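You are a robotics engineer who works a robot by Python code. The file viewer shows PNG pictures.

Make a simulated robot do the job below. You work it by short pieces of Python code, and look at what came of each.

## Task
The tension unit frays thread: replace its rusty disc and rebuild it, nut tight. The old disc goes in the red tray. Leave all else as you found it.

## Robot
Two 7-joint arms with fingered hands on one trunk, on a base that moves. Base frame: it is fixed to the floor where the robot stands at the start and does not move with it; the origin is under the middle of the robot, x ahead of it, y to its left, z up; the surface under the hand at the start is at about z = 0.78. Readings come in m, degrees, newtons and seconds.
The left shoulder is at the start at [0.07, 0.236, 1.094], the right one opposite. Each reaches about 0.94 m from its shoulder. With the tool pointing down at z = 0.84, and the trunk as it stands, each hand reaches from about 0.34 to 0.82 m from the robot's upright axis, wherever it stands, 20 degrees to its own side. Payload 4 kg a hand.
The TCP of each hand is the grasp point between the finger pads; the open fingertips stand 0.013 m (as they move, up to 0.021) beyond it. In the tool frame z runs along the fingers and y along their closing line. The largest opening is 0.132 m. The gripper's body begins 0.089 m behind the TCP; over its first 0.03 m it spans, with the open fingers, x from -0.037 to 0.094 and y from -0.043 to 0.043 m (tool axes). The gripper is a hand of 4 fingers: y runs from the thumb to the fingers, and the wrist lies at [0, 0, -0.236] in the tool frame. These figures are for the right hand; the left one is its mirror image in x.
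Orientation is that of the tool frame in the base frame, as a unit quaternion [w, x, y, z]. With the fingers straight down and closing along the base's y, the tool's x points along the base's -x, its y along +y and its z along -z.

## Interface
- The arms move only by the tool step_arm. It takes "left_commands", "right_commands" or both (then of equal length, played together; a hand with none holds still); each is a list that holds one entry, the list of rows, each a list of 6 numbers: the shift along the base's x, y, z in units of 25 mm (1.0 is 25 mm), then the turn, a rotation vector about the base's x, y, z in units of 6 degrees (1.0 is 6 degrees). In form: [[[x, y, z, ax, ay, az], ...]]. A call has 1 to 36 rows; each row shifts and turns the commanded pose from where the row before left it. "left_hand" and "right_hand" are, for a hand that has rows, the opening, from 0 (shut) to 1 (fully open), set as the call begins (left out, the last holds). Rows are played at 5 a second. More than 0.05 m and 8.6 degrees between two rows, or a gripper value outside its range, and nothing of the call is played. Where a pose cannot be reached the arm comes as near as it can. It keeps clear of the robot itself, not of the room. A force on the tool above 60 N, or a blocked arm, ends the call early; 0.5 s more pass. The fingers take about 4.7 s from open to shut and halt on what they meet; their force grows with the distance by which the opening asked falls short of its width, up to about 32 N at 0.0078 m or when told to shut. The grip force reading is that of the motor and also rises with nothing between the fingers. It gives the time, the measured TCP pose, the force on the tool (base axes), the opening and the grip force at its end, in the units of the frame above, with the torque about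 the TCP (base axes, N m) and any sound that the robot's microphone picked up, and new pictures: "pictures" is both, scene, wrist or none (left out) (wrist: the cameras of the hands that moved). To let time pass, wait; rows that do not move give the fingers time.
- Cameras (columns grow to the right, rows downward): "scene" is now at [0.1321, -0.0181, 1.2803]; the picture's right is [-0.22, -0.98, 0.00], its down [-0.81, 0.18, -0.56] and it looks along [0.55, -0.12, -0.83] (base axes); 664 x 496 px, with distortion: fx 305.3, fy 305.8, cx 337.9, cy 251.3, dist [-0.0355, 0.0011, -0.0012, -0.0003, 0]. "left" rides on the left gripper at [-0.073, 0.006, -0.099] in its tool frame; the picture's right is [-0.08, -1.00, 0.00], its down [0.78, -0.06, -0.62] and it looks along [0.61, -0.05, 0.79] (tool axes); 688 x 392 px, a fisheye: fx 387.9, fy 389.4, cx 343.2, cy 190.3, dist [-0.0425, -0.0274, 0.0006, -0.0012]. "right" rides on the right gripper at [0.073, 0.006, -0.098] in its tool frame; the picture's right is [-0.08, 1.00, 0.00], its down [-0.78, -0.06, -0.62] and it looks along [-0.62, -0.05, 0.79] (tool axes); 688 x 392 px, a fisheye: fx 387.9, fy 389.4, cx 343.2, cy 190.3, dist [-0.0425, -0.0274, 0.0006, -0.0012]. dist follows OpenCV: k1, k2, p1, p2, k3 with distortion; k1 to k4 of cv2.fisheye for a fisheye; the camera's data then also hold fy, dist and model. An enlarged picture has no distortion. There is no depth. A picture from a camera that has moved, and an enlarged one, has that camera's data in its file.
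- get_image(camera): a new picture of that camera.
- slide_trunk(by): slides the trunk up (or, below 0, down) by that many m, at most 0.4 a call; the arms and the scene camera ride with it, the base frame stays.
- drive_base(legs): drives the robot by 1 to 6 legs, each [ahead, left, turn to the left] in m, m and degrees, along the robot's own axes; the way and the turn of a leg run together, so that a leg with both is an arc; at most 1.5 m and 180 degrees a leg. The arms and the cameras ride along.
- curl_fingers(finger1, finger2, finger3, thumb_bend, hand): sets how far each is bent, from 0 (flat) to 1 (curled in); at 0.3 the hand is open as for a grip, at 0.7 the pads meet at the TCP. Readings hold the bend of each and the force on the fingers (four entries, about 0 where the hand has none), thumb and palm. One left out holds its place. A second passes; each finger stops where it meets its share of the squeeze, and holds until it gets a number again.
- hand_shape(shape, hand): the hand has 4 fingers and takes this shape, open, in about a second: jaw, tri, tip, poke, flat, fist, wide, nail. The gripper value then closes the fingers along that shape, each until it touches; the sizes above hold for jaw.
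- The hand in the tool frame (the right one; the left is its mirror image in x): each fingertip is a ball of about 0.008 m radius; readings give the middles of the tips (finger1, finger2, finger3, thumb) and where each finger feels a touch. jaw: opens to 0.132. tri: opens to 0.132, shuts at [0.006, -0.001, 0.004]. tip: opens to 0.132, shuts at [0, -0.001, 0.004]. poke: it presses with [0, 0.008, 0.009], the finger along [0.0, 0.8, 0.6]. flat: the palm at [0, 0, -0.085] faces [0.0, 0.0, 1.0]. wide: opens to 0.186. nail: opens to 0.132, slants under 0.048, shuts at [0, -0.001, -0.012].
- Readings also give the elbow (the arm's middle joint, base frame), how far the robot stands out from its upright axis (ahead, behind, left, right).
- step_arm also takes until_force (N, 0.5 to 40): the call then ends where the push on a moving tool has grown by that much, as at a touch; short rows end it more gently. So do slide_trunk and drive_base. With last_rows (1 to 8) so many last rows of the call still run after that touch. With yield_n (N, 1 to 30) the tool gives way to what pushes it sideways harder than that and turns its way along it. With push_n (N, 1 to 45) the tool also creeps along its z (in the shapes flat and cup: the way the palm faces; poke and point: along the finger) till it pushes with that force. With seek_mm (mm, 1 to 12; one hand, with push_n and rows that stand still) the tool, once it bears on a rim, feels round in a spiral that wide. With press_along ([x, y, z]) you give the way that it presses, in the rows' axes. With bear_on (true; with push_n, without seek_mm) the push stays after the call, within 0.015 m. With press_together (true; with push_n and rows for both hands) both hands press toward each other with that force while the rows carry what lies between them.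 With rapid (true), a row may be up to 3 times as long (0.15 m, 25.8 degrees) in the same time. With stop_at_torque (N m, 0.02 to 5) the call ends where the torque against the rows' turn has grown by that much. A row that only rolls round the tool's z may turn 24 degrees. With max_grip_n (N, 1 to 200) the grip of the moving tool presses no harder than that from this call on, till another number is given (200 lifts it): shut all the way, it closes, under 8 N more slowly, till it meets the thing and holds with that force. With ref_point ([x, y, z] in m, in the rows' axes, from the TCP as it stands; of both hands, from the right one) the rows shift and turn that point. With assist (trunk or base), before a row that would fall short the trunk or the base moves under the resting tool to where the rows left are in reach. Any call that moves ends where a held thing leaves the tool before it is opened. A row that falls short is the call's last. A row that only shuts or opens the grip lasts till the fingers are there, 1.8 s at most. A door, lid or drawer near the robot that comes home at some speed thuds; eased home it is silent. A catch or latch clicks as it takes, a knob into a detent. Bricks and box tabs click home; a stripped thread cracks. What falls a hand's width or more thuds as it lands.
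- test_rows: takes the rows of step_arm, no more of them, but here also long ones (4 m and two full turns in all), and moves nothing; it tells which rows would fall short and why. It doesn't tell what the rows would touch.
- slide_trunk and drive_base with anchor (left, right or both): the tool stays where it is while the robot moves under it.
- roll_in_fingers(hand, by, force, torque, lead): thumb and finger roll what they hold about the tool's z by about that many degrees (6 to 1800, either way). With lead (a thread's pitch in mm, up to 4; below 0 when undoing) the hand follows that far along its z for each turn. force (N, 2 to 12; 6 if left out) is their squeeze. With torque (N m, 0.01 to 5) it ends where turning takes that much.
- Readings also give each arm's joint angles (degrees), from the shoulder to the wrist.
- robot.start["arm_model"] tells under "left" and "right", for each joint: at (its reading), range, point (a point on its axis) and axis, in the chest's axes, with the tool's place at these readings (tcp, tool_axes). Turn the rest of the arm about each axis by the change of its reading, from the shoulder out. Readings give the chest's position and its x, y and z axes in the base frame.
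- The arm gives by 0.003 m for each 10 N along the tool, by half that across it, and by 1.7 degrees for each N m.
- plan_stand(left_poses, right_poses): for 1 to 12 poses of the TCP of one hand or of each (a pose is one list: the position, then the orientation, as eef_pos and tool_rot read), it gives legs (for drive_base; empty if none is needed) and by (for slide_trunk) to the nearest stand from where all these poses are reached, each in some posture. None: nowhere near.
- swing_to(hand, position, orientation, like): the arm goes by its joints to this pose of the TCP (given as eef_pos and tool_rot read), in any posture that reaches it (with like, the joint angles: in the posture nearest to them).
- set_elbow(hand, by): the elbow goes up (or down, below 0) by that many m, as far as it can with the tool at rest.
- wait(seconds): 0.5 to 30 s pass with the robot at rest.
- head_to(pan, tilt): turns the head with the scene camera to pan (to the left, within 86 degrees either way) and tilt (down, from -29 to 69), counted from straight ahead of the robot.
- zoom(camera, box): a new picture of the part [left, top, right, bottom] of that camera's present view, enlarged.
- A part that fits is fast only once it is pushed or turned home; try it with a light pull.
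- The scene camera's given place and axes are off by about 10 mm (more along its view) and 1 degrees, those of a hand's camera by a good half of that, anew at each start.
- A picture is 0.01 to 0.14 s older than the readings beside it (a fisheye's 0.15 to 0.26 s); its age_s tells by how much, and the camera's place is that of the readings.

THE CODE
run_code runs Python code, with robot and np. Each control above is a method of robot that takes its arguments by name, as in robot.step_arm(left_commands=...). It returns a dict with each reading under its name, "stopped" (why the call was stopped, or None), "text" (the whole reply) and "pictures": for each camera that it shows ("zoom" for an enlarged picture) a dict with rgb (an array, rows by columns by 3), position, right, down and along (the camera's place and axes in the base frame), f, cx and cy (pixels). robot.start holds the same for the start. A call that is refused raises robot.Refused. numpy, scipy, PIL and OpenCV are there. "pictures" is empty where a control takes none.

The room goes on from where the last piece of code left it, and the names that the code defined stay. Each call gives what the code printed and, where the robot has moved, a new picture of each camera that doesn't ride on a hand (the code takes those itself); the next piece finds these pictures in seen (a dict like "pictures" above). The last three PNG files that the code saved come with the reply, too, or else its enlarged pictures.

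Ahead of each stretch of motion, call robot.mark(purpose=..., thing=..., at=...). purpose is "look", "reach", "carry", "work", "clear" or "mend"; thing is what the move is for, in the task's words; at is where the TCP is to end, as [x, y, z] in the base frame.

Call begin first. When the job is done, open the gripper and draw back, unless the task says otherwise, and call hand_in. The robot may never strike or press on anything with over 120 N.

Request:
begin()

```text
The code runs in /workdir/runs/start0.
time: 0.0
left_eef_pos: [0.4637, 0.1414, 1.0395]
left_tool_rot: [-0.001, 0.0, 1.0, 0.0]
left_wrist_force: [1.1, -0.1, -0.5]
left_wrist_torque: [0.02, -0.02, -0.01]
left_opening: 0.1316
left_grip_force: 0.2
left_shape: jaw
left_bend: [0.3, 0.3, 0.3, 0.3]
left_finger forces: [0.0, 0.0, 0.0, 0.1, 0.0, 0.0]
left_fingertips: [[-0.0241, 0.0741, 0.0046], [0.0006, 0.0738, 0.0056], [0.0228, 0.0744, 0.0055], [-0.0006, -0.0762, 0.0037]]
left_joint angles: [141.1, 28.6, -111.4, 106.3, -83.7, 43.5, -108.4]
left_elbow: [0.2767, 0.3763, 1.3337]
right_eef_pos: [0.4925, -0.3129, 0.9908]
right_tool_rot: [-0.001, 0.0, 1.0, 0.0]
right_wrist_force: [0.2, -0.1, -1.3]
right_wrist_torque: [-0.01, 0.05, 0.01]
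right_opening: 0.132
right_grip_force: 0.0
right_shape: jaw
right_bend: [0.3, 0.3, 0.3, 0.3]
right_finger forces: [0.1, 0.0, 0.0, 0.0, 0.1, 0.0]
right_fingertips: [[0.0226, 0.0745, 0.0056], [0.0005, 0.0737, 0.0046], [-0.0225, 0.0741, 0.0051], [0.0, -0.0747, 0.0045]]
right_joint angles: [-22.1, 146.3, 26.9, 108.2, -61.7, 44.3, 55.0]
right_elbow: [0.2061, -0.4169, 1.3577]
trunk travel left (down, up): [-0.573, 0.367]
robot x, y, heading: [0.0002, -0.0024, 0.1]
stands out: [0.564, 0.288, 0.449, 0.499]
chest position: [0.0037, -0.0008, 1.0933]
chest axes: [[1.0, 0.0, -0.0031], [0.0, 1.0, 0.0005], [0.0031, -0.0005, 1.0]]
head pan, tilt: [-12.6, 55.5]
at 0 s; pictures: scene
```

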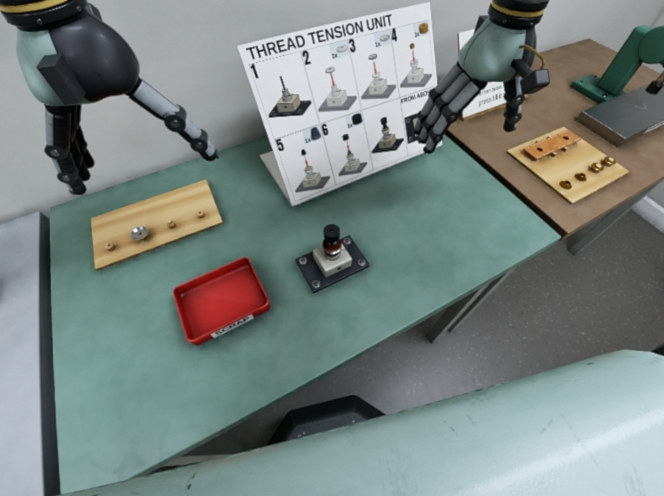

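```python
from PIL import Image
import cv2
def save(p,name):
    Image.fromarray(np.asarray(p['rgb']).astype(np.uint8)).save(name)
z1=robot.zoom(camera='scene',box=[230,0,450,210])
save(z1['pictures']['zoom'],'card.png')
z2=robot.zoom(camera='scene',box=[285,210,385,300])
save(z2['pictures']['zoom'],'unit.png')
z3=robot.zoom(camera='scene',box=[80,170,240,280])
save(z3['pictures']['zoom'],'board.png')
print(z1['text'])
print({k:v for k,v in z2['pictures']['zoom'].items() if k!='rgb'})
print(robot.start.keys())
print(robot.start['arm_model'])
```

```text
2.30 times; it has an f, cx and cy of its own
{'position': array([ 0.1321, -0.0181,  1.2803]), 'right': array([-2.184e-01, -9.758e-01,  2.000e-04]), 'down': array([-0.8063,  0.1804, -0.5633]), 'along': array([ 0.5496, -0.1232, -0.8263]), 'f': 1690.1, 'cx': 347.8, 'cy': 228.1, 'age_s': 0.049}
dict_keys(['stopped', 'text', 'time', 'left_eef_pos', 'left_tool_rot', 'left_wrist_force', 'left_wrist_torque', 'left_opening', 'left_grip_force', 'left_shape', 'left_bend', 'left_finger forces', 'left_fingertips', 'left_joint angles', 'left_elbow', 'right_eef_pos', 'right_tool_rot', 'right_wrist_force', 'right_wrist_torque', 'right_opening', 'right_grip_force', 'right_shape', 'right_bend', 'right_finger forces', 'right_fingertips', 'right_joint angles', 'right_elbow', 'trunk travel left (down, up)', 'robot x, y, heading', 'stands out', 'chest position', 'chest axes', 'head pan, tilt', 'pictures', 'arm_model'])
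{'left': {'at': [141.15, 28.58, -111.4, 106.32, -83.69, 43.51, -108.38], 'range': [[-66.0, 170.0], [-23.0, 147.0], [-147.0, 147.0], [2.0, 144.0], [-84.0, 84.0], [-115.0, 115.0], [-172.0, 172.0]], 'point': [[0.0666, 0.1628, 0.0004], [0.0666, 0.236, 0.0004], [0.1238, 0.2859, 0.0718], [0.2749, 0.3766, 0.2422], [0.4046, 0.1263, 0.2422], [0.4562, 0.1433, 0.1855], [0.4564, 0.1433, 0.1305]], 'axis': [[0.0, -1.0, 0.0005], [-0.7807, 0.0003, 0.6249], [-0.5488, -0.4786, -0.6854], [0.6178, 0.3201, -0.7182], [-0.685, -0.2295, -0.6915], [-0.3159, 0.9488, -0.002], [-0.0045, 0.0006, 1.0]], 'slides': [False, False, False, False, False, False, False], 'tcp': [0.4572, 0.1432, -0.0508], 'tool_axes': [[-1.0, -0.0006, -0.0045], [-0.0006, 1.0, -0.0006], [0.0045, -0.0006, -1.0]]}, 'right': {'at': [-22.09, 146.26, 26.93, 108.22, -61.66, 44.32, 55.05], 'range': [[-66.0, 170.0], [-23.0, 147.0], [-147.0, 147.0], [2.0, 144.0], [-84.0, 84.0], [-115.0, 115.0], [-172.0, 172.0]], 'point': [[0.0666, -0.1618, 0.0006], [0.0666, -0.235, 0.0006], [0.0989, -0.2929, 0.081], [0.2033, -0.416, 0.2655], [0.4395, -0.28, 0.1935], [0.4848, -0.3115, 0.1376], [0.485, -0.3115, 0.0826]], 'axis': [[0.0, -1.0, 0.0005], [-0.9278, 0.0002, 0.3732], [0.3103, -0.5551, 0.7717], [-0.2354, 0.7416, 0.6282], [0.5828, -0.4096, 0.7019], [0.5729, 0.8196, 0.0026], [0.0053, -0.0005, -1.0]], 'slides': [False, False, False, False, False, False, False], 'tcp': [0.486, -0.3116, -0.0988], 'tool_axes': [[-1.0, 0.0, -0.0053], [0.0, 1.0, -0.0005], [0.0053, -0.0005, -1.0]]}}
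at 0 s; pictures: card.png, unit.png, board.png
```

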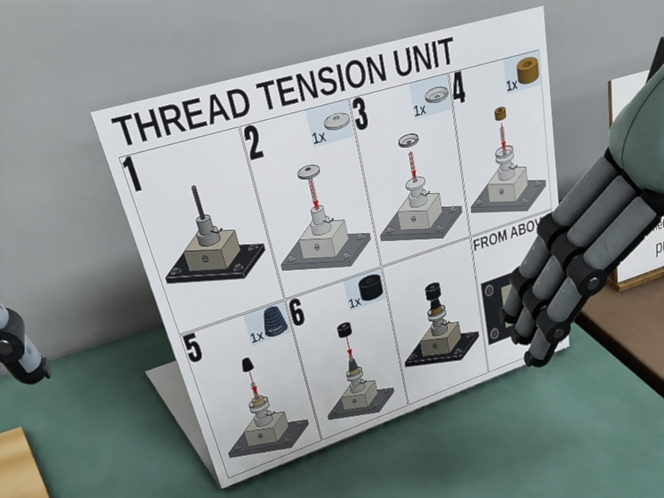

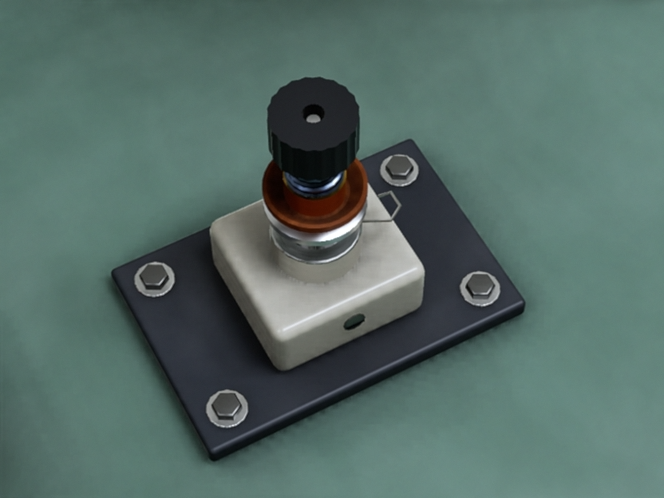

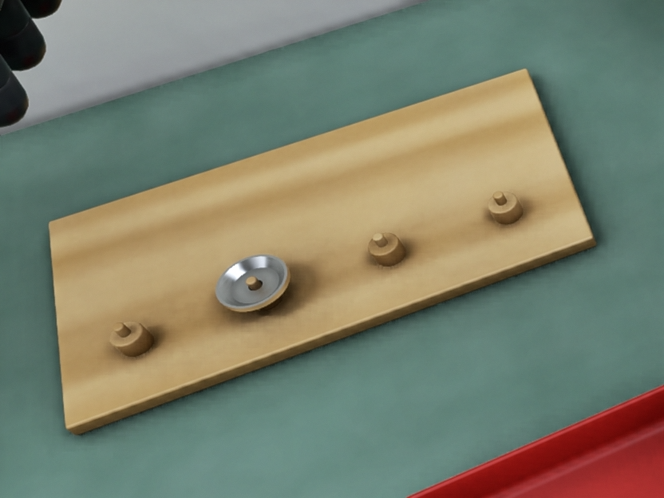

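```python
def zoom(cam,box,name):
    z=robot.zoom(camera=cam,box=box)['pictures']['zoom']; save(z,name); return z
zA=zoom('scene',[305,15,435,115],'card1.png')
zB=zoom('scene',[275,100,415,200],'card2.png')
zC=zoom('scene',[305,215,365,270],'unit2.png')
```

```text
at 0 s; pictures: card1.png, card2.png, unit2.png
```

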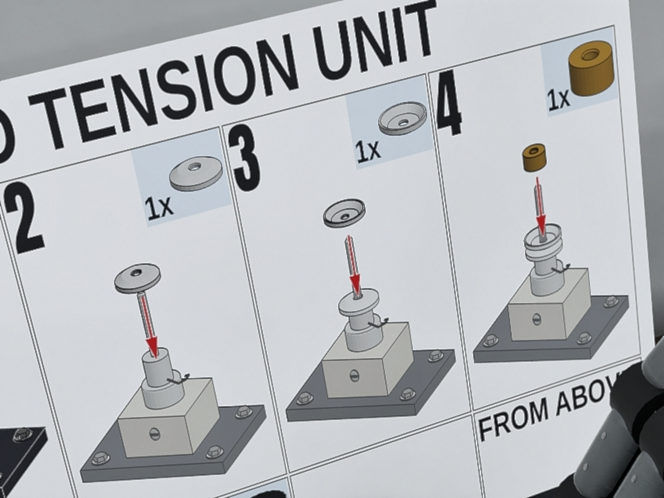

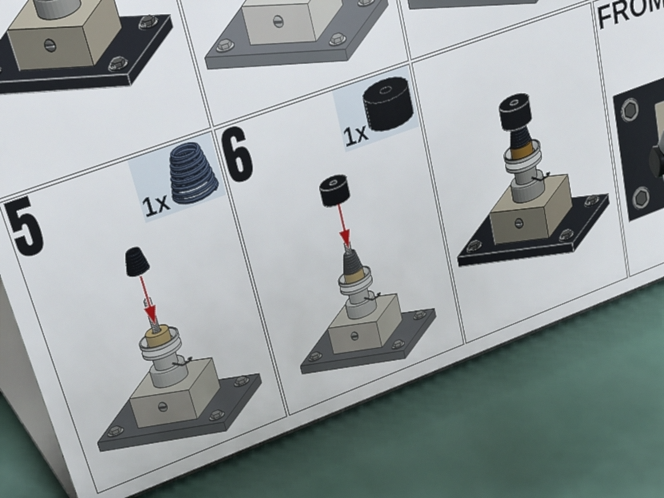

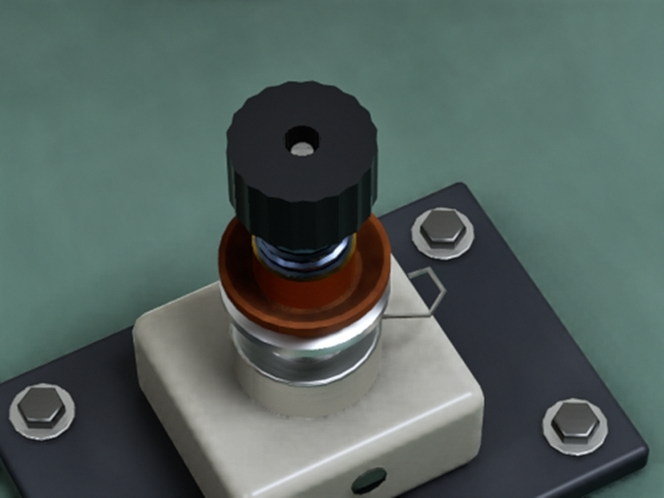

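```python
L0=robot.get_image(camera='left')['pictures']['left']; save(L0,'L0.png')
R0=robot.get_image(camera='right')['pictures']['right']; save(R0,'R0.png')
S0=robot.start['pictures']['scene']
for p in (L0,R0,S0): print({k:v for k,v in p.items() if k!='rgb'})
zD=zoom('scene',[440,20,664,220],'side.png')
```

```text
{'position': array([0.5369, 0.1495, 1.1374]), 'right': array([ 0.0778, -0.997 , -0.0022]), 'down': array([-0.7842, -0.0625,  0.6174]), 'along': array([-0.6156, -0.0463, -0.7867]), 'f': 387.9, 'cx': 343.2, 'cy': 190.3, 'fy': 389.4, 'dist': array([-0.0425, -0.0274,  0.0006, -0.0012]), 'model': 'fisheye', 'age_s': 0.222}
{'position': array([ 0.419 , -0.3068,  1.0886]), 'right': array([0.0771, 0.997 , 0.0015]), 'down': array([ 0.7861, -0.0617,  0.6149]), 'along': array([ 0.6132, -0.0462, -0.7886]), 'f': 387.9, 'cx': 343.2, 'cy': 190.3, 'fy': 389.4, 'dist': array([-0.0425, -0.0274,  0.0006, -0.0012]), 'model': 'fisheye', 'age_s': 0.175}
{'position': array([ 0.1321, -0.0181,  1.2803]), 'right': array([-2.184e-01, -9.758e-01,  2.000e-04]), 'down': array([-0.8063,  0.1804, -0.5633]), 'along': array([ 0.5496, -0.1232, -0.8263]), 'f': 305.3, 'cx': 337.9, 'cy': 251.3, 'fy': 305.8, 'dist': array([-0.0355,  0.0011, -0.0012, -0.0003,  0.    ]), 'model': 'radial', 'age_s': 0.049}
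at 0 s; pictures: L0.png, R0.png, side.png
```

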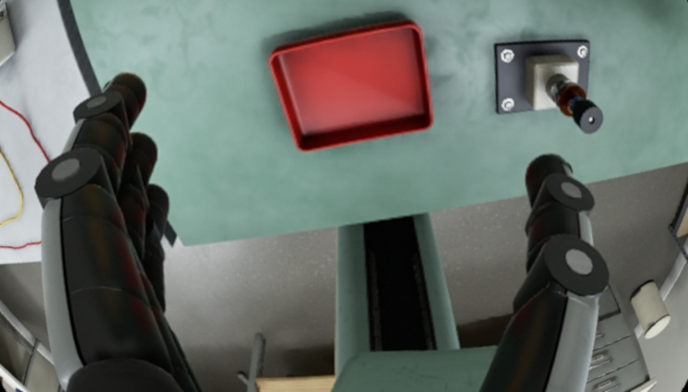

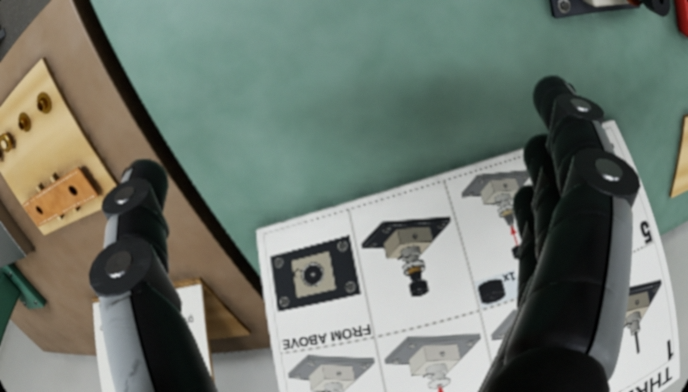

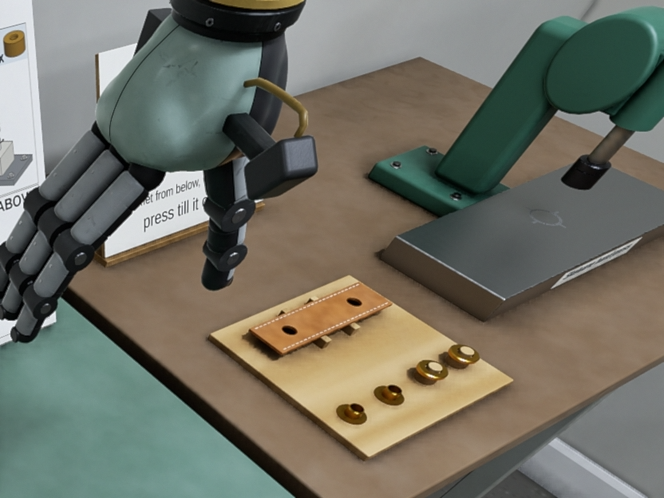

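```python
zL=zoom('left',[485,30,625,145],'zL.png')
print({k:v for k,v in zL.items() if k!='rgb'}, zL['rgb'].shape)
zU=z2['pictures']['zoom']; zBd=z3['pictures']['zoom']
def ray(p,u,v):
    f=p['f']; fy=p.get('fy',f)
    if 'dist' in p and p.get('model')=='fisheye':
        K=np.array([[f,0,p['cx']],[0,fy,p['cy']],[0,0,1]])
        x,y=cv2.fisheye.undistortPoints(np.array([[[u,v]]],float),K,np.array(p['dist'],float))[0,0]
    elif 'dist' in p:
        K=np.array([[f,0,p['cx']],[0,fy,p['cy']],[0,0,1]])
        x,y=cv2.undistortPoints(np.array([[[u,v]]],float),K,np.array(p['dist'],float))[0,0]
    else:
        x=(u-p['cx'])/f; y=(v-p['cy'])/fy
    d=x*np.array(p['right'])+y*np.array(p['down'])+np.array(p['along'])
    return np.array(p['position'],float), d/np.linalg.norm(d)
def onz(p,u,v,z):
    o,d=ray(p,u,v); return o+d*(z-o[2])/d[2]
def tri(*rs):
    A=np.zeros((3,3));b=np.zeros(3)
    for o,d in rs:
        M=np.eye(3)-np.outer(d,d);A+=M;b+=M@o
    x=np.linalg.solve(A,b)
    return x,[float(np.linalg.norm(np.cross(x-o,d))) for o,d in rs]
def proj(p,X):
    X=np.asarray(X,float)-np.array(p['position'])
    c=np.array([X@p['right'],X@p['down'],X@p['along']])
    f=p['f']; fy=p.get('fy',f)
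    K=np.array([[f,0,p['cx']],[0,fy,p['cy']],[0,0,1]])
    if 'dist' in p and p.get('model')=='fisheye':
        return cv2.fisheye.projectPoints(c.reshape(1,1,3),np.zeros(3),np.zeros(3),K,np.array(p['dist'],float))[0][0,0]
    elif 'dist' in p:
        return cv2.projectPoints(c.reshape(1,1,3),np.zeros(3),np.zeros(3),K,np.array(p['dist'],float))[0][0,0]
    return np.array([f*c[0]/c[2]+p['cx'],fy*c[1]/c[2]+p['cy']])
np.set_printoptions(precision=4,suppress=True)
zP=zoom('scene',[120,215,160,250],'disc.png')
zP2=zoom('scene',[160,200,215,240],'pegs.png')
```

```text
{'position': array([0.5369, 0.1495, 1.1374]), 'right': array([ 0.0778, -0.997 , -0.0022]), 'down': array([-0.7842, -0.0625,  0.6174]), 'along': array([-0.6156, -0.0463, -0.7867]), 'f': 1040.5, 'cx': -403.2, 'cy': 717.2, 'age_s': 0.222} (688, 688, 3)
at 0 s; pictures: zL.png, disc.png, pegs.png
```

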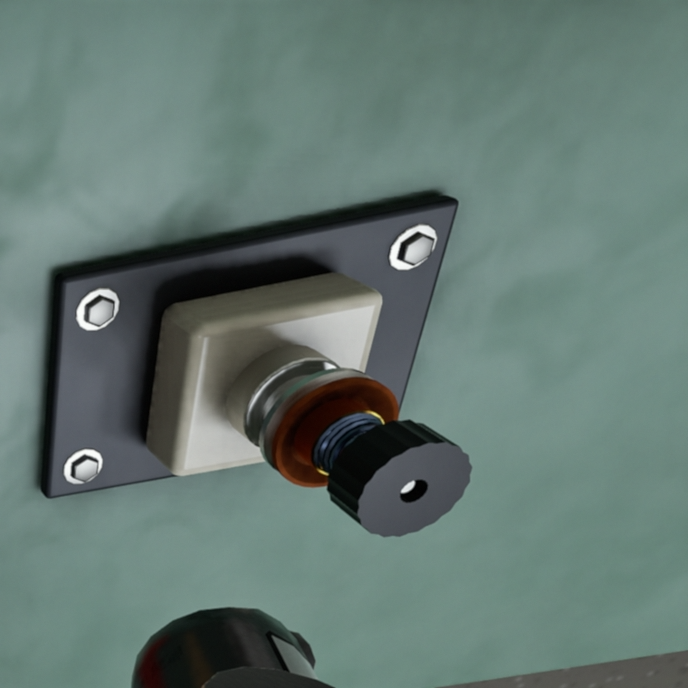

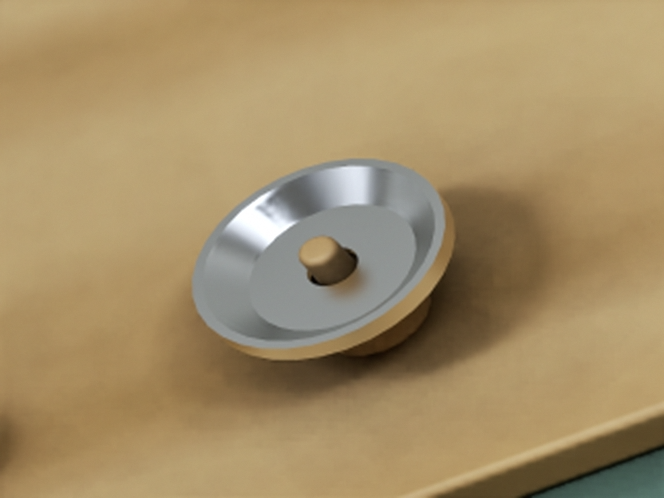

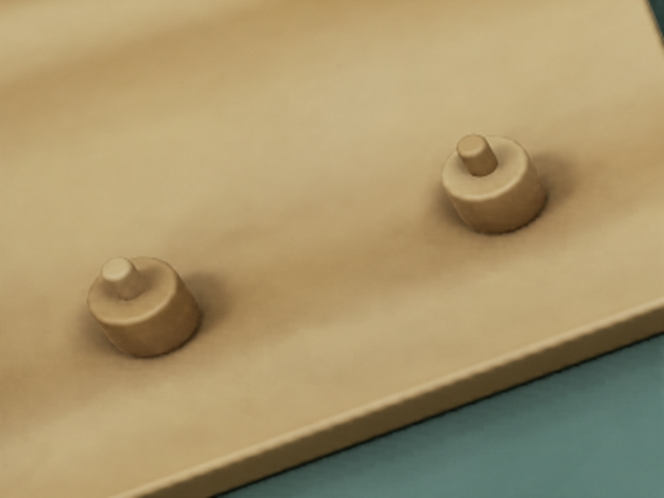

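```python
for a,b in [((154,274),(101,312)),((227,403),(87,468)),((399,165),(419,247)),((313.5,113),(414,490)),((112,272),(57,272)),((413,139),(456,199)),((213,453),(47,497))]:
    print(tri(ray(zU,*a),ray(zL,*b)))
# tray
for a,b in [((174,290),(271,50)),((248,258),(418,21)),((270,305),(433,127)),((190,342),(298,151))]:
    print('tray',tri(ray(S0,*a),ray(L0,*b)))
for uv in [(49,222),(527,69),(594,238),(67,429)]:
    print('board',onz(zBd,*uv,0.79))
for uv in [(121,327),(253,282),(379,238),(499,196)]:
    print('peg',onz(zBd,*uv,0.81))
for uv in [(292,207),(259,156),(443,143)]:
    print('card',onz(S0,*uv,0.78))
for uv in [(559,238),(300,386),(100,480),(52,208)]:
    print('table',onz(S0,*uv,0.78))
print({k:v for k,v in zC.items() if k!='rgb'})
```

```text
(array([ 0.4477, -0.0198,  0.7975]), [0.0023463501935400183, 0.002346350193540061])
(array([ 0.3948, -0.0354,  0.7958]), [0.002001706409700115, 0.0020017064097001013])
(array([ 0.4742, -0.1114,  0.7962]), [0.003025623135441086, 0.0030256231354411633])
(array([ 0.4338, -0.0739,  0.8875]), [0.002264203814578938, 0.002264203814578981])
(array([ 0.4567, -0.0055,  0.7895]), [0.002744907699518871, 0.0027449076995189063])
(array([ 0.4875, -0.1196,  0.791 ]), [0.003711638276121274, 0.0037116382761212085])
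(array([ 0.3806, -0.0279,  0.7908]), [0.0021045739403464203, 0.0021045739403463613])
tray (array([0.43  , 0.2074, 0.8063]), [0.0010075253049862695, 0.0010075253049863827])
tray (array([0.4685, 0.0786, 0.8061]), [0.001343386250003139, 0.0013433862500031478])
tray (array([0.3648, 0.0472, 0.8074]), [0.0008847974511731837, 0.0008847974511731402])
tray (array([0.3276, 0.1774, 0.8097]), [0.00198507204887925, 0.0019850720488792536])
board [0.6572 0.4083 0.79  ]
board [0.722  0.1645 0.79  ]
board [0.5833 0.1277 0.79  ]
board [0.5186 0.37   0.79  ]
peg [0.5579 0.342  0.81  ]
peg [0.5728 0.2846 0.81  ]
peg [0.5884 0.227  0.81  ]
peg [0.6042 0.1692 0.81  ]
card [ 0.602  -0.0198  0.78  ]
card [0.793  0.0386 0.78  ]
card [ 0.7413 -0.4392  0.78  ]
table [ 0.3964 -0.5499  0.78  ]
table [0.2336 0.0187 0.78  ]
table [0.1696 0.303  0.78  ]
table [0.7218 0.5155 0.78  ]
{'position': array([ 0.1321, -0.0181,  1.2803]), 'right': array([-0.2184, -0.9758,  0.0002]), 'down': array([-0.8063,  0.1804, -0.5633]), 'along': array([ 0.5496, -0.1232, -0.8263]), 'f': 2764.4, 'cx': 358.3, 'cy': 328.5, 'age_s': 0.049}
at 0 s; pictures: none, as the robot has not moved
```

```python
from scipy.spatial.transform import Rotation as Rot
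def Rq(q): return Rot.from_quat([q[1],q[2],q[3],q[0]]).as_matrix()
st=robot.start
def tipsW(r,h):
    return np.array(r[h+'_eef_pos'])+np.array(r[h+'_fingertips'])@Rq(r[h+'_tool_rot']).T
for h,p in (('right',R0),('left',L0)):
    print(h,[proj(p,t).round(1) for t in tipsW(st,h)], [proj(S0,t).round(1) for t in tipsW(st,h)])
rt1=zoom('right',[105,145,185,225],'a.png'); rt2=zoom('right',[500,65,620,215],'b.png')
lt1=zoom('left',[510,140,590,220],'c.png'); lt2=zoom('left',[70,60,200,230],'d.png')
def circ(img,p,X,r,col=(255,255,0)):
    o=np.array(p['position']); d=X-o; D=np.linalg.norm(d); d/=D
    a=np.cross(d,[0.3,0.2,1]);a/=np.linalg.norm(a);b=np.cross(d,a)
    pts=np.array([proj(p,X+r*(a*np.cos(t)+b*np.sin(t))) for t in np.linspace(0,6.283,60)])
    cv2.polylines(img,[np.round(pts*16).astype(np.int32)],True,col,1,cv2.LINE_AA,4)
def ov(p,r,h):
    img=np.clip(255*(np.array(p['rgb'])/255.)**0.6,0,255).astype(np.uint8).copy()
    for t in tipsW(r,h): circ(img,p,t,0.008)
    return img
Image.fromarray(np.hstack([ov(rt1,st,'right'),ov(rt2,st,'right')])).save('rt.png')
Image.fromarray(np.hstack([ov(lt2,st,'left'),ov(lt1,st,'left')])).save('lt.png')
print(robot.test_rows(right_commands=[[[(0.434-0.4925)/.025,(-0.074+0.3129)/.025,(0.93-0.9908)/.025,0,0,0],[0,0,-2.2,0,0,0]]])['text'])
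print(robot.test_rows(left_commands=[[[(0.434-0.4637)/.025,(-0.074-0.1414)/.025,(0.93-1.0395)/.025,0,0,0],[0,0,-3.4,0,0,0],[0,0,3.4,0,0,0],[6.8,9.7,-3,0,0,0],[0,0,-2,0,0,0],[-1.3,4.6,0,0,0,0]]])['text'])
r=robot.get_image(camera='right'); print(r.keys()); print(r['text'])
```

```text
right [array([560.8, 106. ]), array([548.1, 162.8]), array([535.1, 210.7]), array([142.2, 189.9])] [array([431.6, 154.1]), array([426.7, 144.5]), array([420.9, 136. ]), array([511.8, 132.7])]
left [array([129.5, 100.9]), array([144.3, 161.8]), array([155.4, 209.2]), array([552.9, 188.9])] [array([ 91.7, 165.2]), array([ 87.6, 179.2]), array([ 82.4, 192.1]), array([213.4, 158. ])]
right hand would fall short: row 1, 2 (row 1: joint 2, 5 at its end (1 is at the shoulder); short by 0.063 m and 0.0 degrees; another posture of the arm reaches the last pose; with assist the robot looks for a place from which the rows are in reach)
right fingertips at the last pose, as now bent (base frame): [[0.41, 0.001, 0.871], [0.433, 0.001, 0.871], [0.456, 0.001, 0.871], [0.433, -0.148, 0.872]]
every row is in reach
left fingertips at the last pose, as now bent (base frame): [[0.593, 0.359, 0.801], [0.57, 0.359, 0.801], [0.547, 0.359, 0.801], [0.57, 0.209, 0.802]]
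dict_keys(['stopped', 'text', 'taken', 'pictures'])
taken
at 0 s; pictures: scene, d.png, rt.png, lt.png
```

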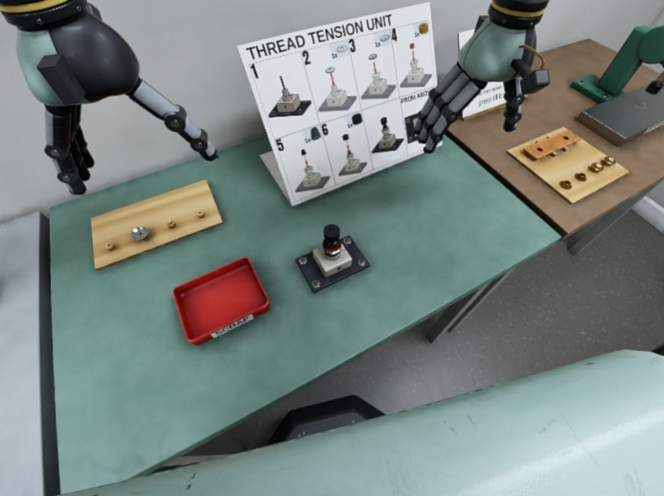

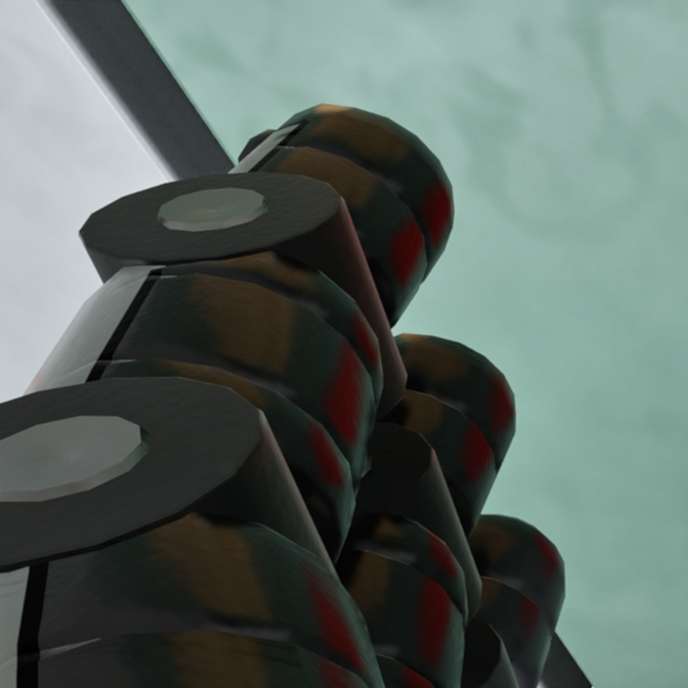

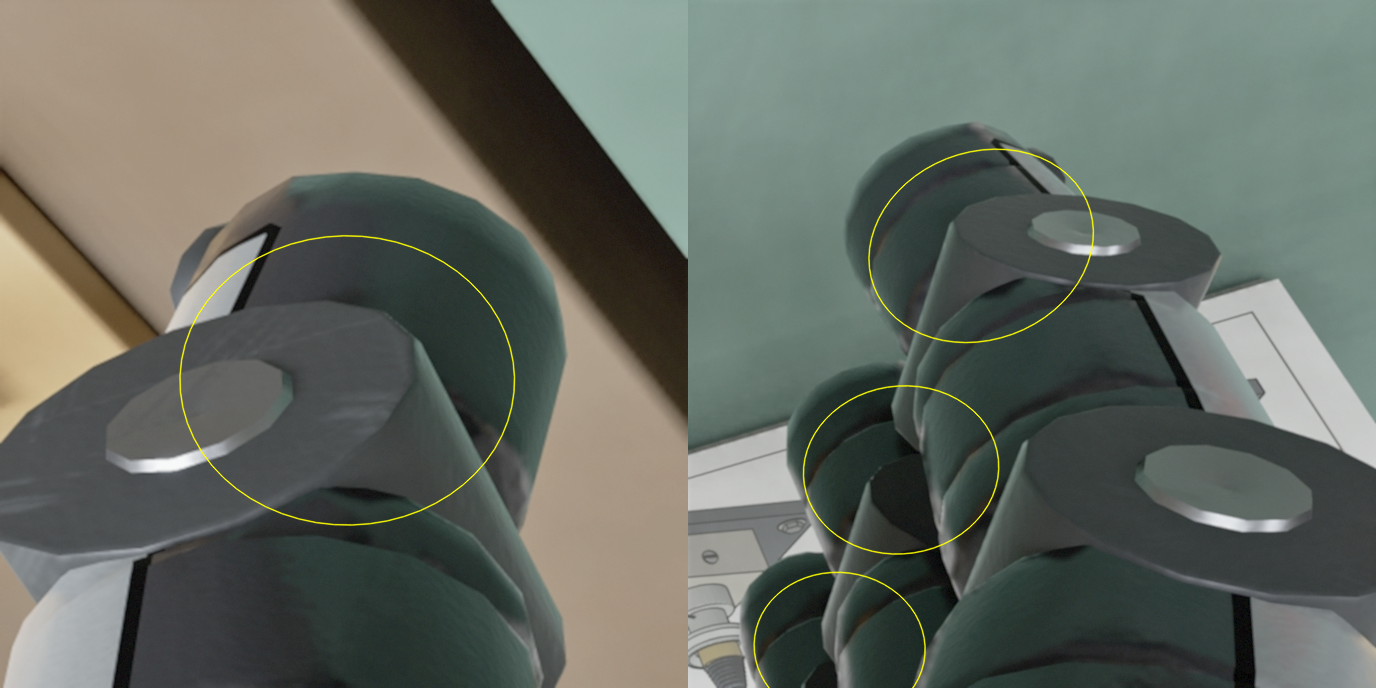

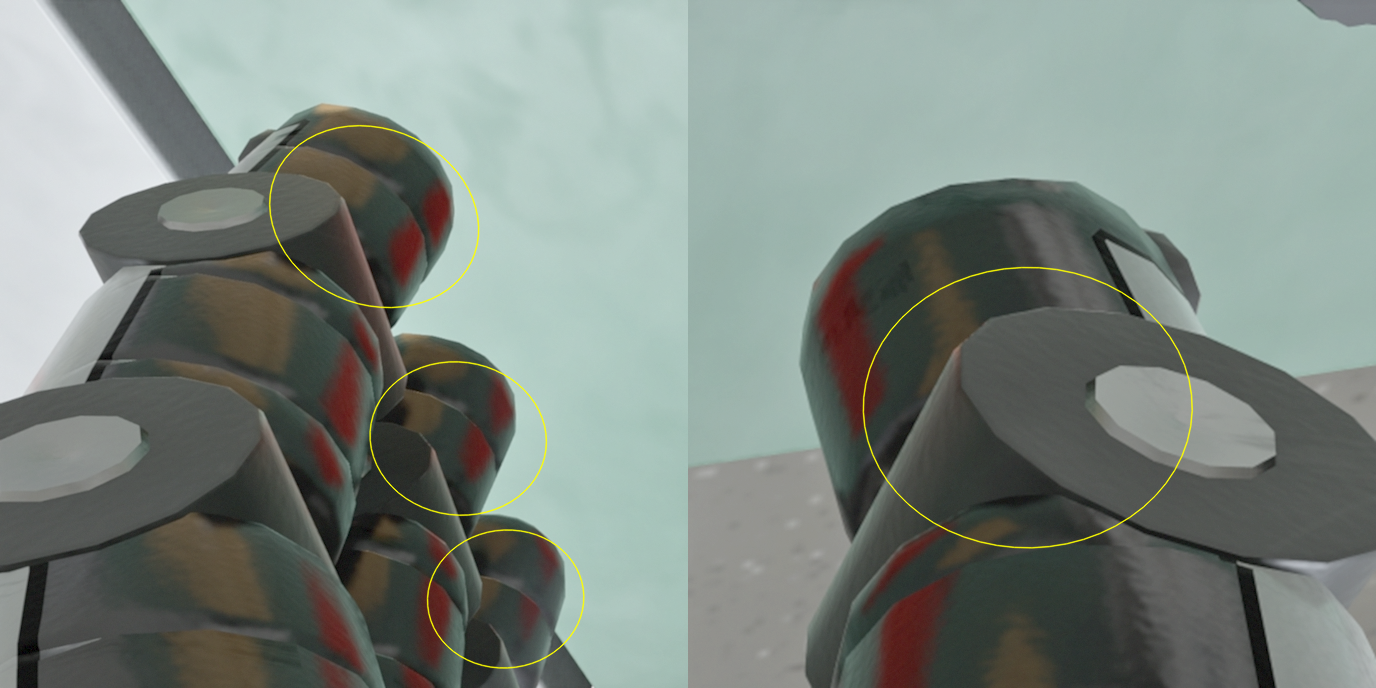

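```python
from scipy.optimize import least_squares, minimize
AM=st['arm_model']
def fk(h,q,chest=None,cax=None):
    m=AM[h]; R=np.eye(3); t=np.zeros(3); pts=[]
    for i in range(7):
        a=np.array(m['axis'][i]);a/=np.linalg.norm(a); p=np.array(m['point'][i])
        pts.append(R@p+t)
        Ri=Rot.from_rotvec(a*np.radians(q[i]-m['at'][i])).as_matrix(); ti=p-Ri@p
        t=R@ti+t; R=R@Ri
    C=np.array(st['chest axes']).T if cax is None else cax
    c=np.array(st['chest position']) if chest is None else chest
    return c+C@(R@np.array(m['tcp'])+t), C@R@np.array(m['tool_axes']).T, [c+C@p for p in pts]
for h in('left','right'): print(fk(h,AM[h]['at'])[:2], fk(h,AM[h]['at'])[2][3])
RD=np.diag([-1.,1,-1])
def iks(h,P,Rt=RD,dz=0,n=60):
    lo,hi=np.array(AM[h]['range']).T; out=[]
    rng=np.random.default_rng(0)
    for k in range(n):
        def f(q):
            p,R,_=fk(h,q); return np.r_[p+[0,0,dz]-P,0.2*Rot.from_matrix(R@Rt.T).as_rotvec()]
        s=least_squares(f,rng.uniform(lo,hi),bounds=(lo,hi),max_nfev=40)
        if s.cost<1e-8: out.append(s.x)
    return sorted(out,key=lambda q:q[0])
for h in('right','left'):
    print(h)
    for q in iks(h,np.array([0.434,-0.074,0.88]),n=30): print(q.round(0),fk(h,q)[2][3].round(2))
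```

```text
(array([0.4607, 0.1424, 1.0412]), array([[-1.    , -0.0006,  0.0014],
       [-0.0006,  1.    , -0.0001],
       [-0.0014, -0.0001, -1.    ]])) [0.2794 0.3757 1.3348]
(array([ 0.4894, -0.3124,  0.9928]), array([[-1.    , -0.    ,  0.0022],
       [ 0.    ,  1.    ,  0.    ],
       [-0.0022,  0.    , -1.    ]])) [ 0.2078 -0.4169  1.358 ]
right
[111.  25. -97. 117. -84.  19.  92.] [ 0.38 -0.35  1.21]
[114.  25. -99. 117. -81.  20.  92.] [ 0.37 -0.35  1.22]
[ 124.   22. -112.  118.  -68.   24.   95.] [ 0.35 -0.34  1.27]
[ 127.   21. -115.  119.  -64.   25.   95.] [ 0.34 -0.34  1.29]
left
[110.   1. -94.  97. -84.  19. -84.] [0.4  0.21 1.21]
[113.   1. -98.  98. -79.  22. -83.] [0.39 0.21 1.23]
[ 151.  -18. -142.  105.   -6.   41.  -52.] [0.25 0.11 1.37]
at 0 s; pictures: none, as the robot has not moved
```

```python
last=st
LOG=[]
def show(r):
    global last
    last=r; LOG.append(r)
    for l in r['text'].split('\n'):
        if not l.startswith(('right_','stands','head','chest axes','robot x')): print(l)
def pos(): return np.array(last['left_eef_pos'],float)
cmd=pos().copy()
def path_rows(pts,n,ease=True):
    pts=np.array(pts,float)
    if len(pts)>2:   # round the corners (Chaikin)
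        for _ in range(3):
            q=[pts[0]]
            for a,b in zip(pts[:-1],pts[1:]): q+= [0.75*a+0.25*b,0.25*a+0.75*b]
            q.append(pts[-1]); pts=np.array(q)
    s=np.r_[0,np.cumsum(np.linalg.norm(np.diff(pts,axis=0),axis=1))]
    t=np.linspace(0,1,n+1); u=(0.5-0.5*np.cos(np.pi*t) if ease else t)*s[-1]
    P=np.array([np.interp(u,s,pts[:,k]) for k in range(3)]).T
    return [[float(x) for x in d/0.025]+[0,0,0] for d in np.diff(P,axis=0)]
def go(*pts,n=8,width=None,ease=True,still=0,**kw):
    global cmd
    rows=path_rows([cmd]+list(pts),n,ease)+[[0]*6]*still
    if width is not None: kw['left_hand']=float(np.clip(width/0.132,0,1))
    r=robot.step_arm(left_commands=[rows],**kw); show(r)
    cmd=np.array(pts[-1],float)
    if r['stopped'] or 'push_n' in kw: cmd=pos().copy()
    print('stopped',r['stopped'],'cmd',cmd)
    return r
def zoomat(cam,X,half,name=None):
    p=robot.get_image(camera=cam)['pictures'][cam]
    u,v=proj(p,X); H,W=p['rgb'].shape[:2]
    hv=half if cam!='scene' else half*0.75
    box=[int(max(0,u-half)),int(max(0,v-hv)),int(min(W,u+half)),int(min(H,v+hv))]
    z=robot.zoom(camera=cam,box=box)['pictures']['zoom']; z=dict(z); z['r']=last; z['cam']=cam; z['cmd']=cmd.copy()
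    if name: save(z,name)
    return z
U=np.array([0.434,-0.074,0.8875])
sT0=zoomat('scene',tipsW(st,'left')[3],25)
robot.mark(purpose='reach',thing='nut of the tension unit',at=[0.434,-0.074,0.884])
show(robot.hand_shape(shape='tip',hand='left'))
go([0.436,-0.06,0.97],[0.434,-0.074,0.922],n=15,width=0.05)
L1=robot.get_image(camera='left')['pictures']['left']; save(L1,'L1.png')
zL1=zoomat('left',[0.434,-0.074,0.835],170,'zL1.png')
zS1=zoomat('scene',[0.434,-0.074,0.89],55,'zS1.png')
```

```text
time: 0.9
left_eef_pos: [0.4639, 0.1412, 1.0399]
left_tool_rot: [-0.002, 0.0, 1.0, 0.001]
left_wrist_force: [0.9, 0.2, -0.5]
left_wrist_torque: [0.01, -0.05, 0.03]
left_opening: 0.1317
left_grip_force: 0.0
left_shape: tip
left_bend: [0.05, 0.3, 0.05, 0.25]
left_finger forces: [0.0, 0.1, 0.1, 0.0, 0.0, 0.0]
left_fingertips: [[-0.0226, 0.0996, -0.0086], [0.0006, 0.0738, 0.0056], [0.0231, 0.0989, -0.0094], [0.0007, -0.0767, 0.0028]]
left_joint angles: [141.2, 28.4, -111.4, 106.2, -83.8, 43.6, -108.5]
left_elbow: [0.2776, 0.3743, 1.3358]
trunk travel left (down, up): [-0.573, 0.367]
chest position: [0.0037, -0.0008, 1.0933]
time: 5.2
left_eef_pos: [0.4338, -0.0718, 0.9232]
left_tool_rot: [-0.001, 0.0, 1.0, 0.0]
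left_wrist_force: [-0.9, -0.5, 0.7]
left_wrist_torque: [-0.02, 0.01, -0.04]
left_opening: 0.0495
left_grip_force: 0.1
left_shape: tip
left_bend: [0.01, 0.55, 0.01, 0.55]
left_finger forces: [0.0, 0.0, 0.0, 0.0, 0.0, 0.1]
left_fingertips: [[-0.0233, 0.1017, -0.0119], [0.0, 0.0319, 0.0048], [0.0227, 0.1019, -0.0117], [-0.0002, -0.0346, 0.003]]
left_joint angles: [130.6, -0.3, -109.6, 100.8, -62.3, 36.2, -77.0]
left_elbow: [0.3395, 0.2033, 1.3122]
left joints allow a turn about the tool's z of: [120.0, -250.0]
trunk travel left (down, up): [-0.573, 0.367]
chest position: [0.0031, -0.0014, 1.0929]
stopped None cmd [ 0.434 -0.074  0.922]
at 5 s; pictures: scene, L1.png, zL1.png, zS1.png
```

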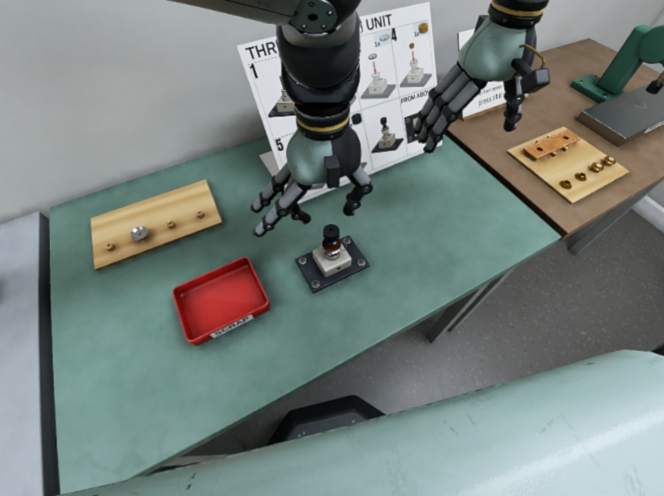

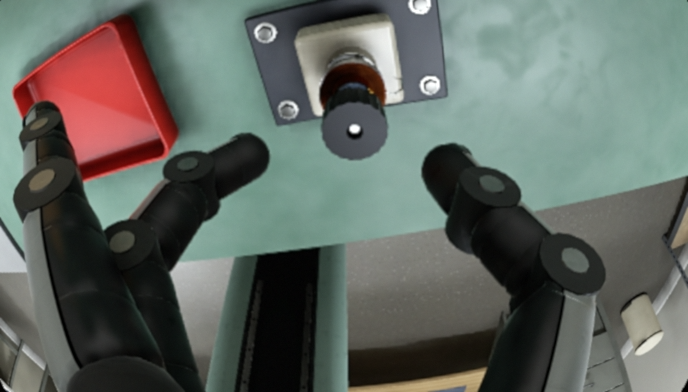

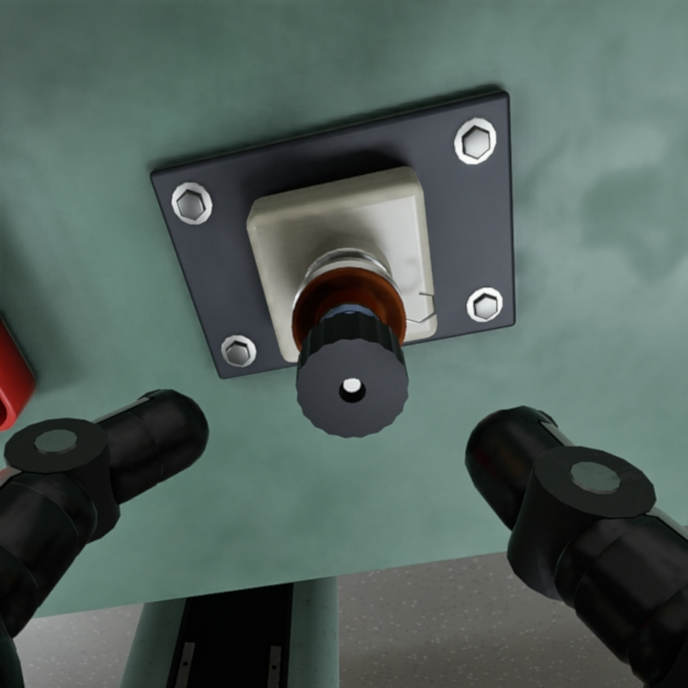

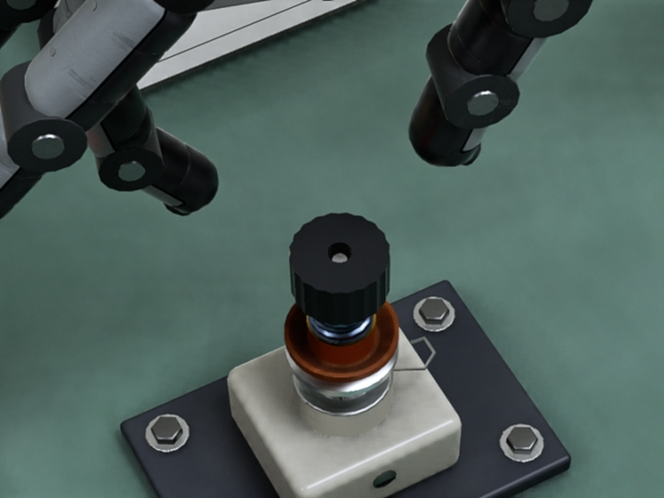

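```python
from scipy.ndimage import map_coordinates, gaussian_filter
def edge_pts(p,c,r,a0,a1,band=0.2,n=40,sign=1):
    g=gaussian_filter(np.array(p['rgb'],float).mean(2),0.8); out=[]
    for a in np.radians(np.linspace(a0,a1,n)):
        s=np.linspace(r*(1-band),r*(1+band),121); xs=c[0]+s*np.cos(a); ys=c[1]+s*np.sin(a)
        v=map_coordinates(g,[ys,xs],order=1); d=gaussian_filter(np.gradient(v),2)*sign; i=np.argmax(d); out.append((xs[i],ys[i]))
    return np.array(out)
def fit_ball(p,c,r,a0,a1,img=None,band=0.2):
    E=edge_pts(p,c,r,a0,a1,band); D=np.array([ray(p,*e)[1] for e in E])
    def f(x): return (np.arccos(np.clip(D@ray(p,x[0],x[1])[1],-1,1))-x[2])*p['f']
    s=least_squares(f,[c[0],c[1],r/p['f']],loss='soft_l1',x_scale=[1,1,1e-3])
    if img is not None:
        o,d=ray(p,*s.x[:2]); circ(img,p,o+d*0.1,0.1*np.tan(s.x[2]))
        for e in E: cv2.circle(img,tuple(np.round(e).astype(int).tolist()),1,(255,0,0),-1)
    return s.x
def bright(p,g=0.7): return np.clip(255*(np.array(p['rgb'])/255.)**g,0,255).astype(np.uint8).copy()
i1=bright(zL1); i2=bright(zS1)
fL=fit_ball(zL1,(172,425),36,-80,70,i1); tL=fit_ball(zL1,(512,453),45,150,270,i1)
fS=fit_ball(zS1,(190,182),28,-50,70,i2); tS=fit_ball(zS1,(443,133),34,80,200,i2)
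print(fL,tL,fS,tS)
T=tipsW(last,'left')
for p,f,t in((zL1,fL,tL),(zS1,fS,tS)):
    print(proj(p,T[1]),proj(p,T[3]),np.sin(f[2])*np.linalg.norm(T[1]-p['position']),np.sin(t[2])*np.linalg.norm(T[3]-p['position']))
Image.fromarray(i1).save('i1.png');Image.fromarray(i2).save('i2.png')
print(zL1['position'],L1['position'],zS1['position'],zS1['along'],S0['along'])
zR=zoom('right',[545,0,688,50],'zR.png')
```

```text
[167.1956 431.0468   0.0601] [512.5264 455.001    0.0697] [188.976  180.8715   0.0156] [443.8609 130.7006   0.019 ]
[167.2594 442.6778] [510.6055 469.4267] 0.0076905509264672016 0.0090673720476578
[200.8575 206.701 ] [454.9763 157.9293] 0.007334371255329857 0.009056927011254755
[ 0.5061 -0.066   1.0209] [ 0.5061 -0.066   1.0209] [ 0.1322 -0.0191  1.28  ] [ 0.5496 -0.1226 -0.8264] [ 0.5496 -0.1232 -0.8263]
at 5 s; pictures: i1.png, i2.png, zR.png
```

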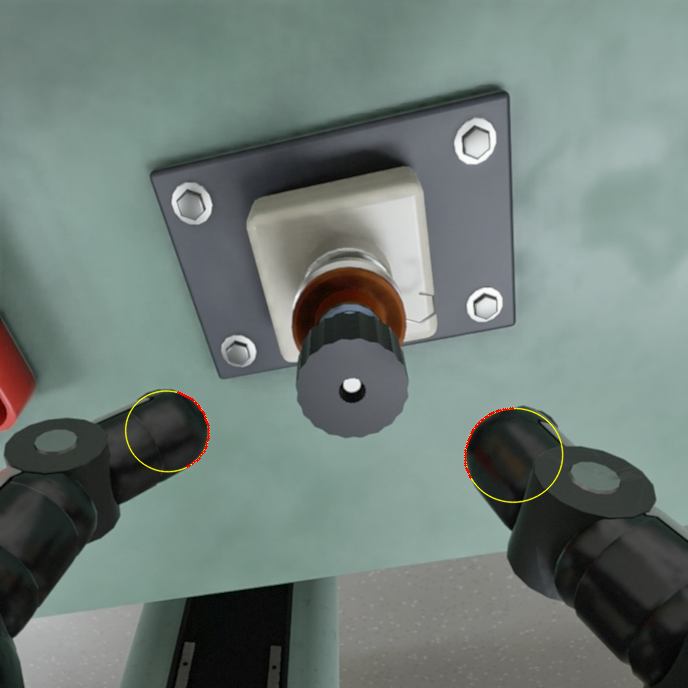

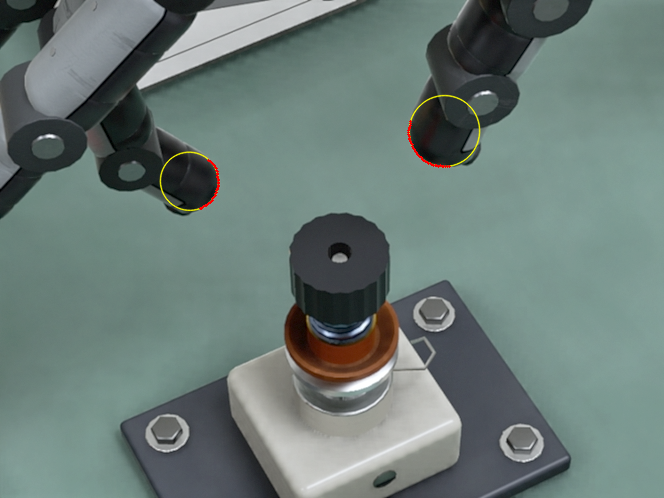

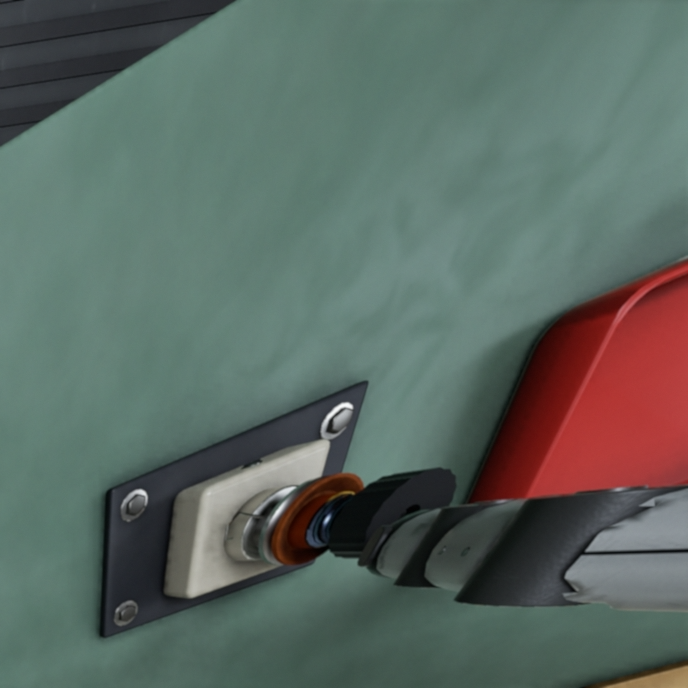

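```python
zL=dict(zL);zL['cam']='left'; zU=dict(zU); zU['cam']='scene'
for z_ in (zC,zBd,zP,zP2,S0): z_['cam']='scene'
CAL={'left':np.zeros(6),'scene':np.zeros(6),'right':np.zeros(6)}
def corr(p,c=None,dp=0):
    c=CAL[p['cam']] if c is None else c
    A=np.array([p['right'],p['down'],p['along']]).T
    q={k:v for k,v in p.items()}; q['position']=np.array(p['position'])+A@c[:3]+dp
    B=A@Rot.from_rotvec(c[3:]).as_matrix(); q['right'],q['down'],q['along']=B.T; return q
T1=tipsW(last,'left')
OBS=[(zL1,1,{0:(190,204),1:(237,352),2:(477,141),3:(486,305),4:(352.5,389.5)}),
     (zS1,2,{0:(167,429),2:(434,309),3:(522,438),4:(340,252)}),
     (zL,3,{0:(101,312),1:(87,468),2:(419,247),4:(414,490)}),
     (zU,4,{0:(154,274),1:(227,403),2:(399,165),3:(480,283),4:(313.5,113)})]
i0=bright(sT0); t0=proj(sT0,tipsW(st,'left')[3]); print(t0)
def unitpts(x):
    cx,cy,zb,zn,a,b,th=x; R=np.array([[np.cos(th),-np.sin(th)],[np.sin(th),np.cos(th)]])
    return [np.r_[np.array([cx,cy])+R@[sa*a,sb*b],zb] for sa,sb in((1,1),(-1,1),(1,-1),(-1,-1))]+[np.array([cx,cy,zn])]
def res(x):
    C={'left':x[:6],'scene':x[6:12]}; P=unitpts(x[12:19]); dps=x[19:31].reshape(4,3); dT=x[31:37].reshape(2,3); out=[]
    for p,k,o in OBS:
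        q=corr(p,C[p['cam']],dps[k-1])
        for i,uv in o.items(): out+=list((proj(q,P[i])-uv)/0.8)
        if k<=2:
            f,t=(fL,tL) if k==1 else (fS,tS)
            out+=list((proj(q,T1[1]+dT[0])-f[:2])/1.5)+list((proj(q,T1[3]+dT[1])-t[:2])/1.5)
    out+=list(x[:3]/0.004)+list(x[3:6]/0.008)+list(x[6:9]/0.008)+list(x[9:12]/0.014)+list(dps.ravel()/0.0005)+list(dT.ravel()/0.0005)
    return np.array(out)
x0=np.r_[np.zeros(12),0.434,-0.074,0.796,0.887,0.0275,0.0475,0.28,np.zeros(18)]
s=least_squares(res,x0,x_scale=0.001); sd=np.sqrt(np.diag(np.linalg.inv(s.jac.T@s.jac)))
print(s.cost,s.x[:6],s.x[6:12],s.x[12:19],sd[:19],s.x[31:37],sep='\n')
CAL['left']=s.x[:6];CAL['scene']=s.x[6:12]
Image.fromarray(i0).save('i0.png')
```

```text
[339.1895 256.0491]
6.520997242780895
[ 0.      0.0023 -0.0009 -0.0036 -0.0005  0.009 ]
[-0.0004 -0.0009 -0.0036 -0.0174  0.007   0.0029]
[ 0.4269 -0.0771  0.7925  0.8859  0.028   0.0481  0.2724]
[0.0007 0.0007 0.0009 0.002  0.0024 0.0025 0.0016 0.0017 0.0021 0.0032
 0.0028 0.0034 0.0004 0.0004 0.0008 0.0005 0.0001 0.0002 0.0036]
[-0.      0.0003 -0.0001  0.     -0.0003  0.    ]
at 5 s; pictures: i0.png
```

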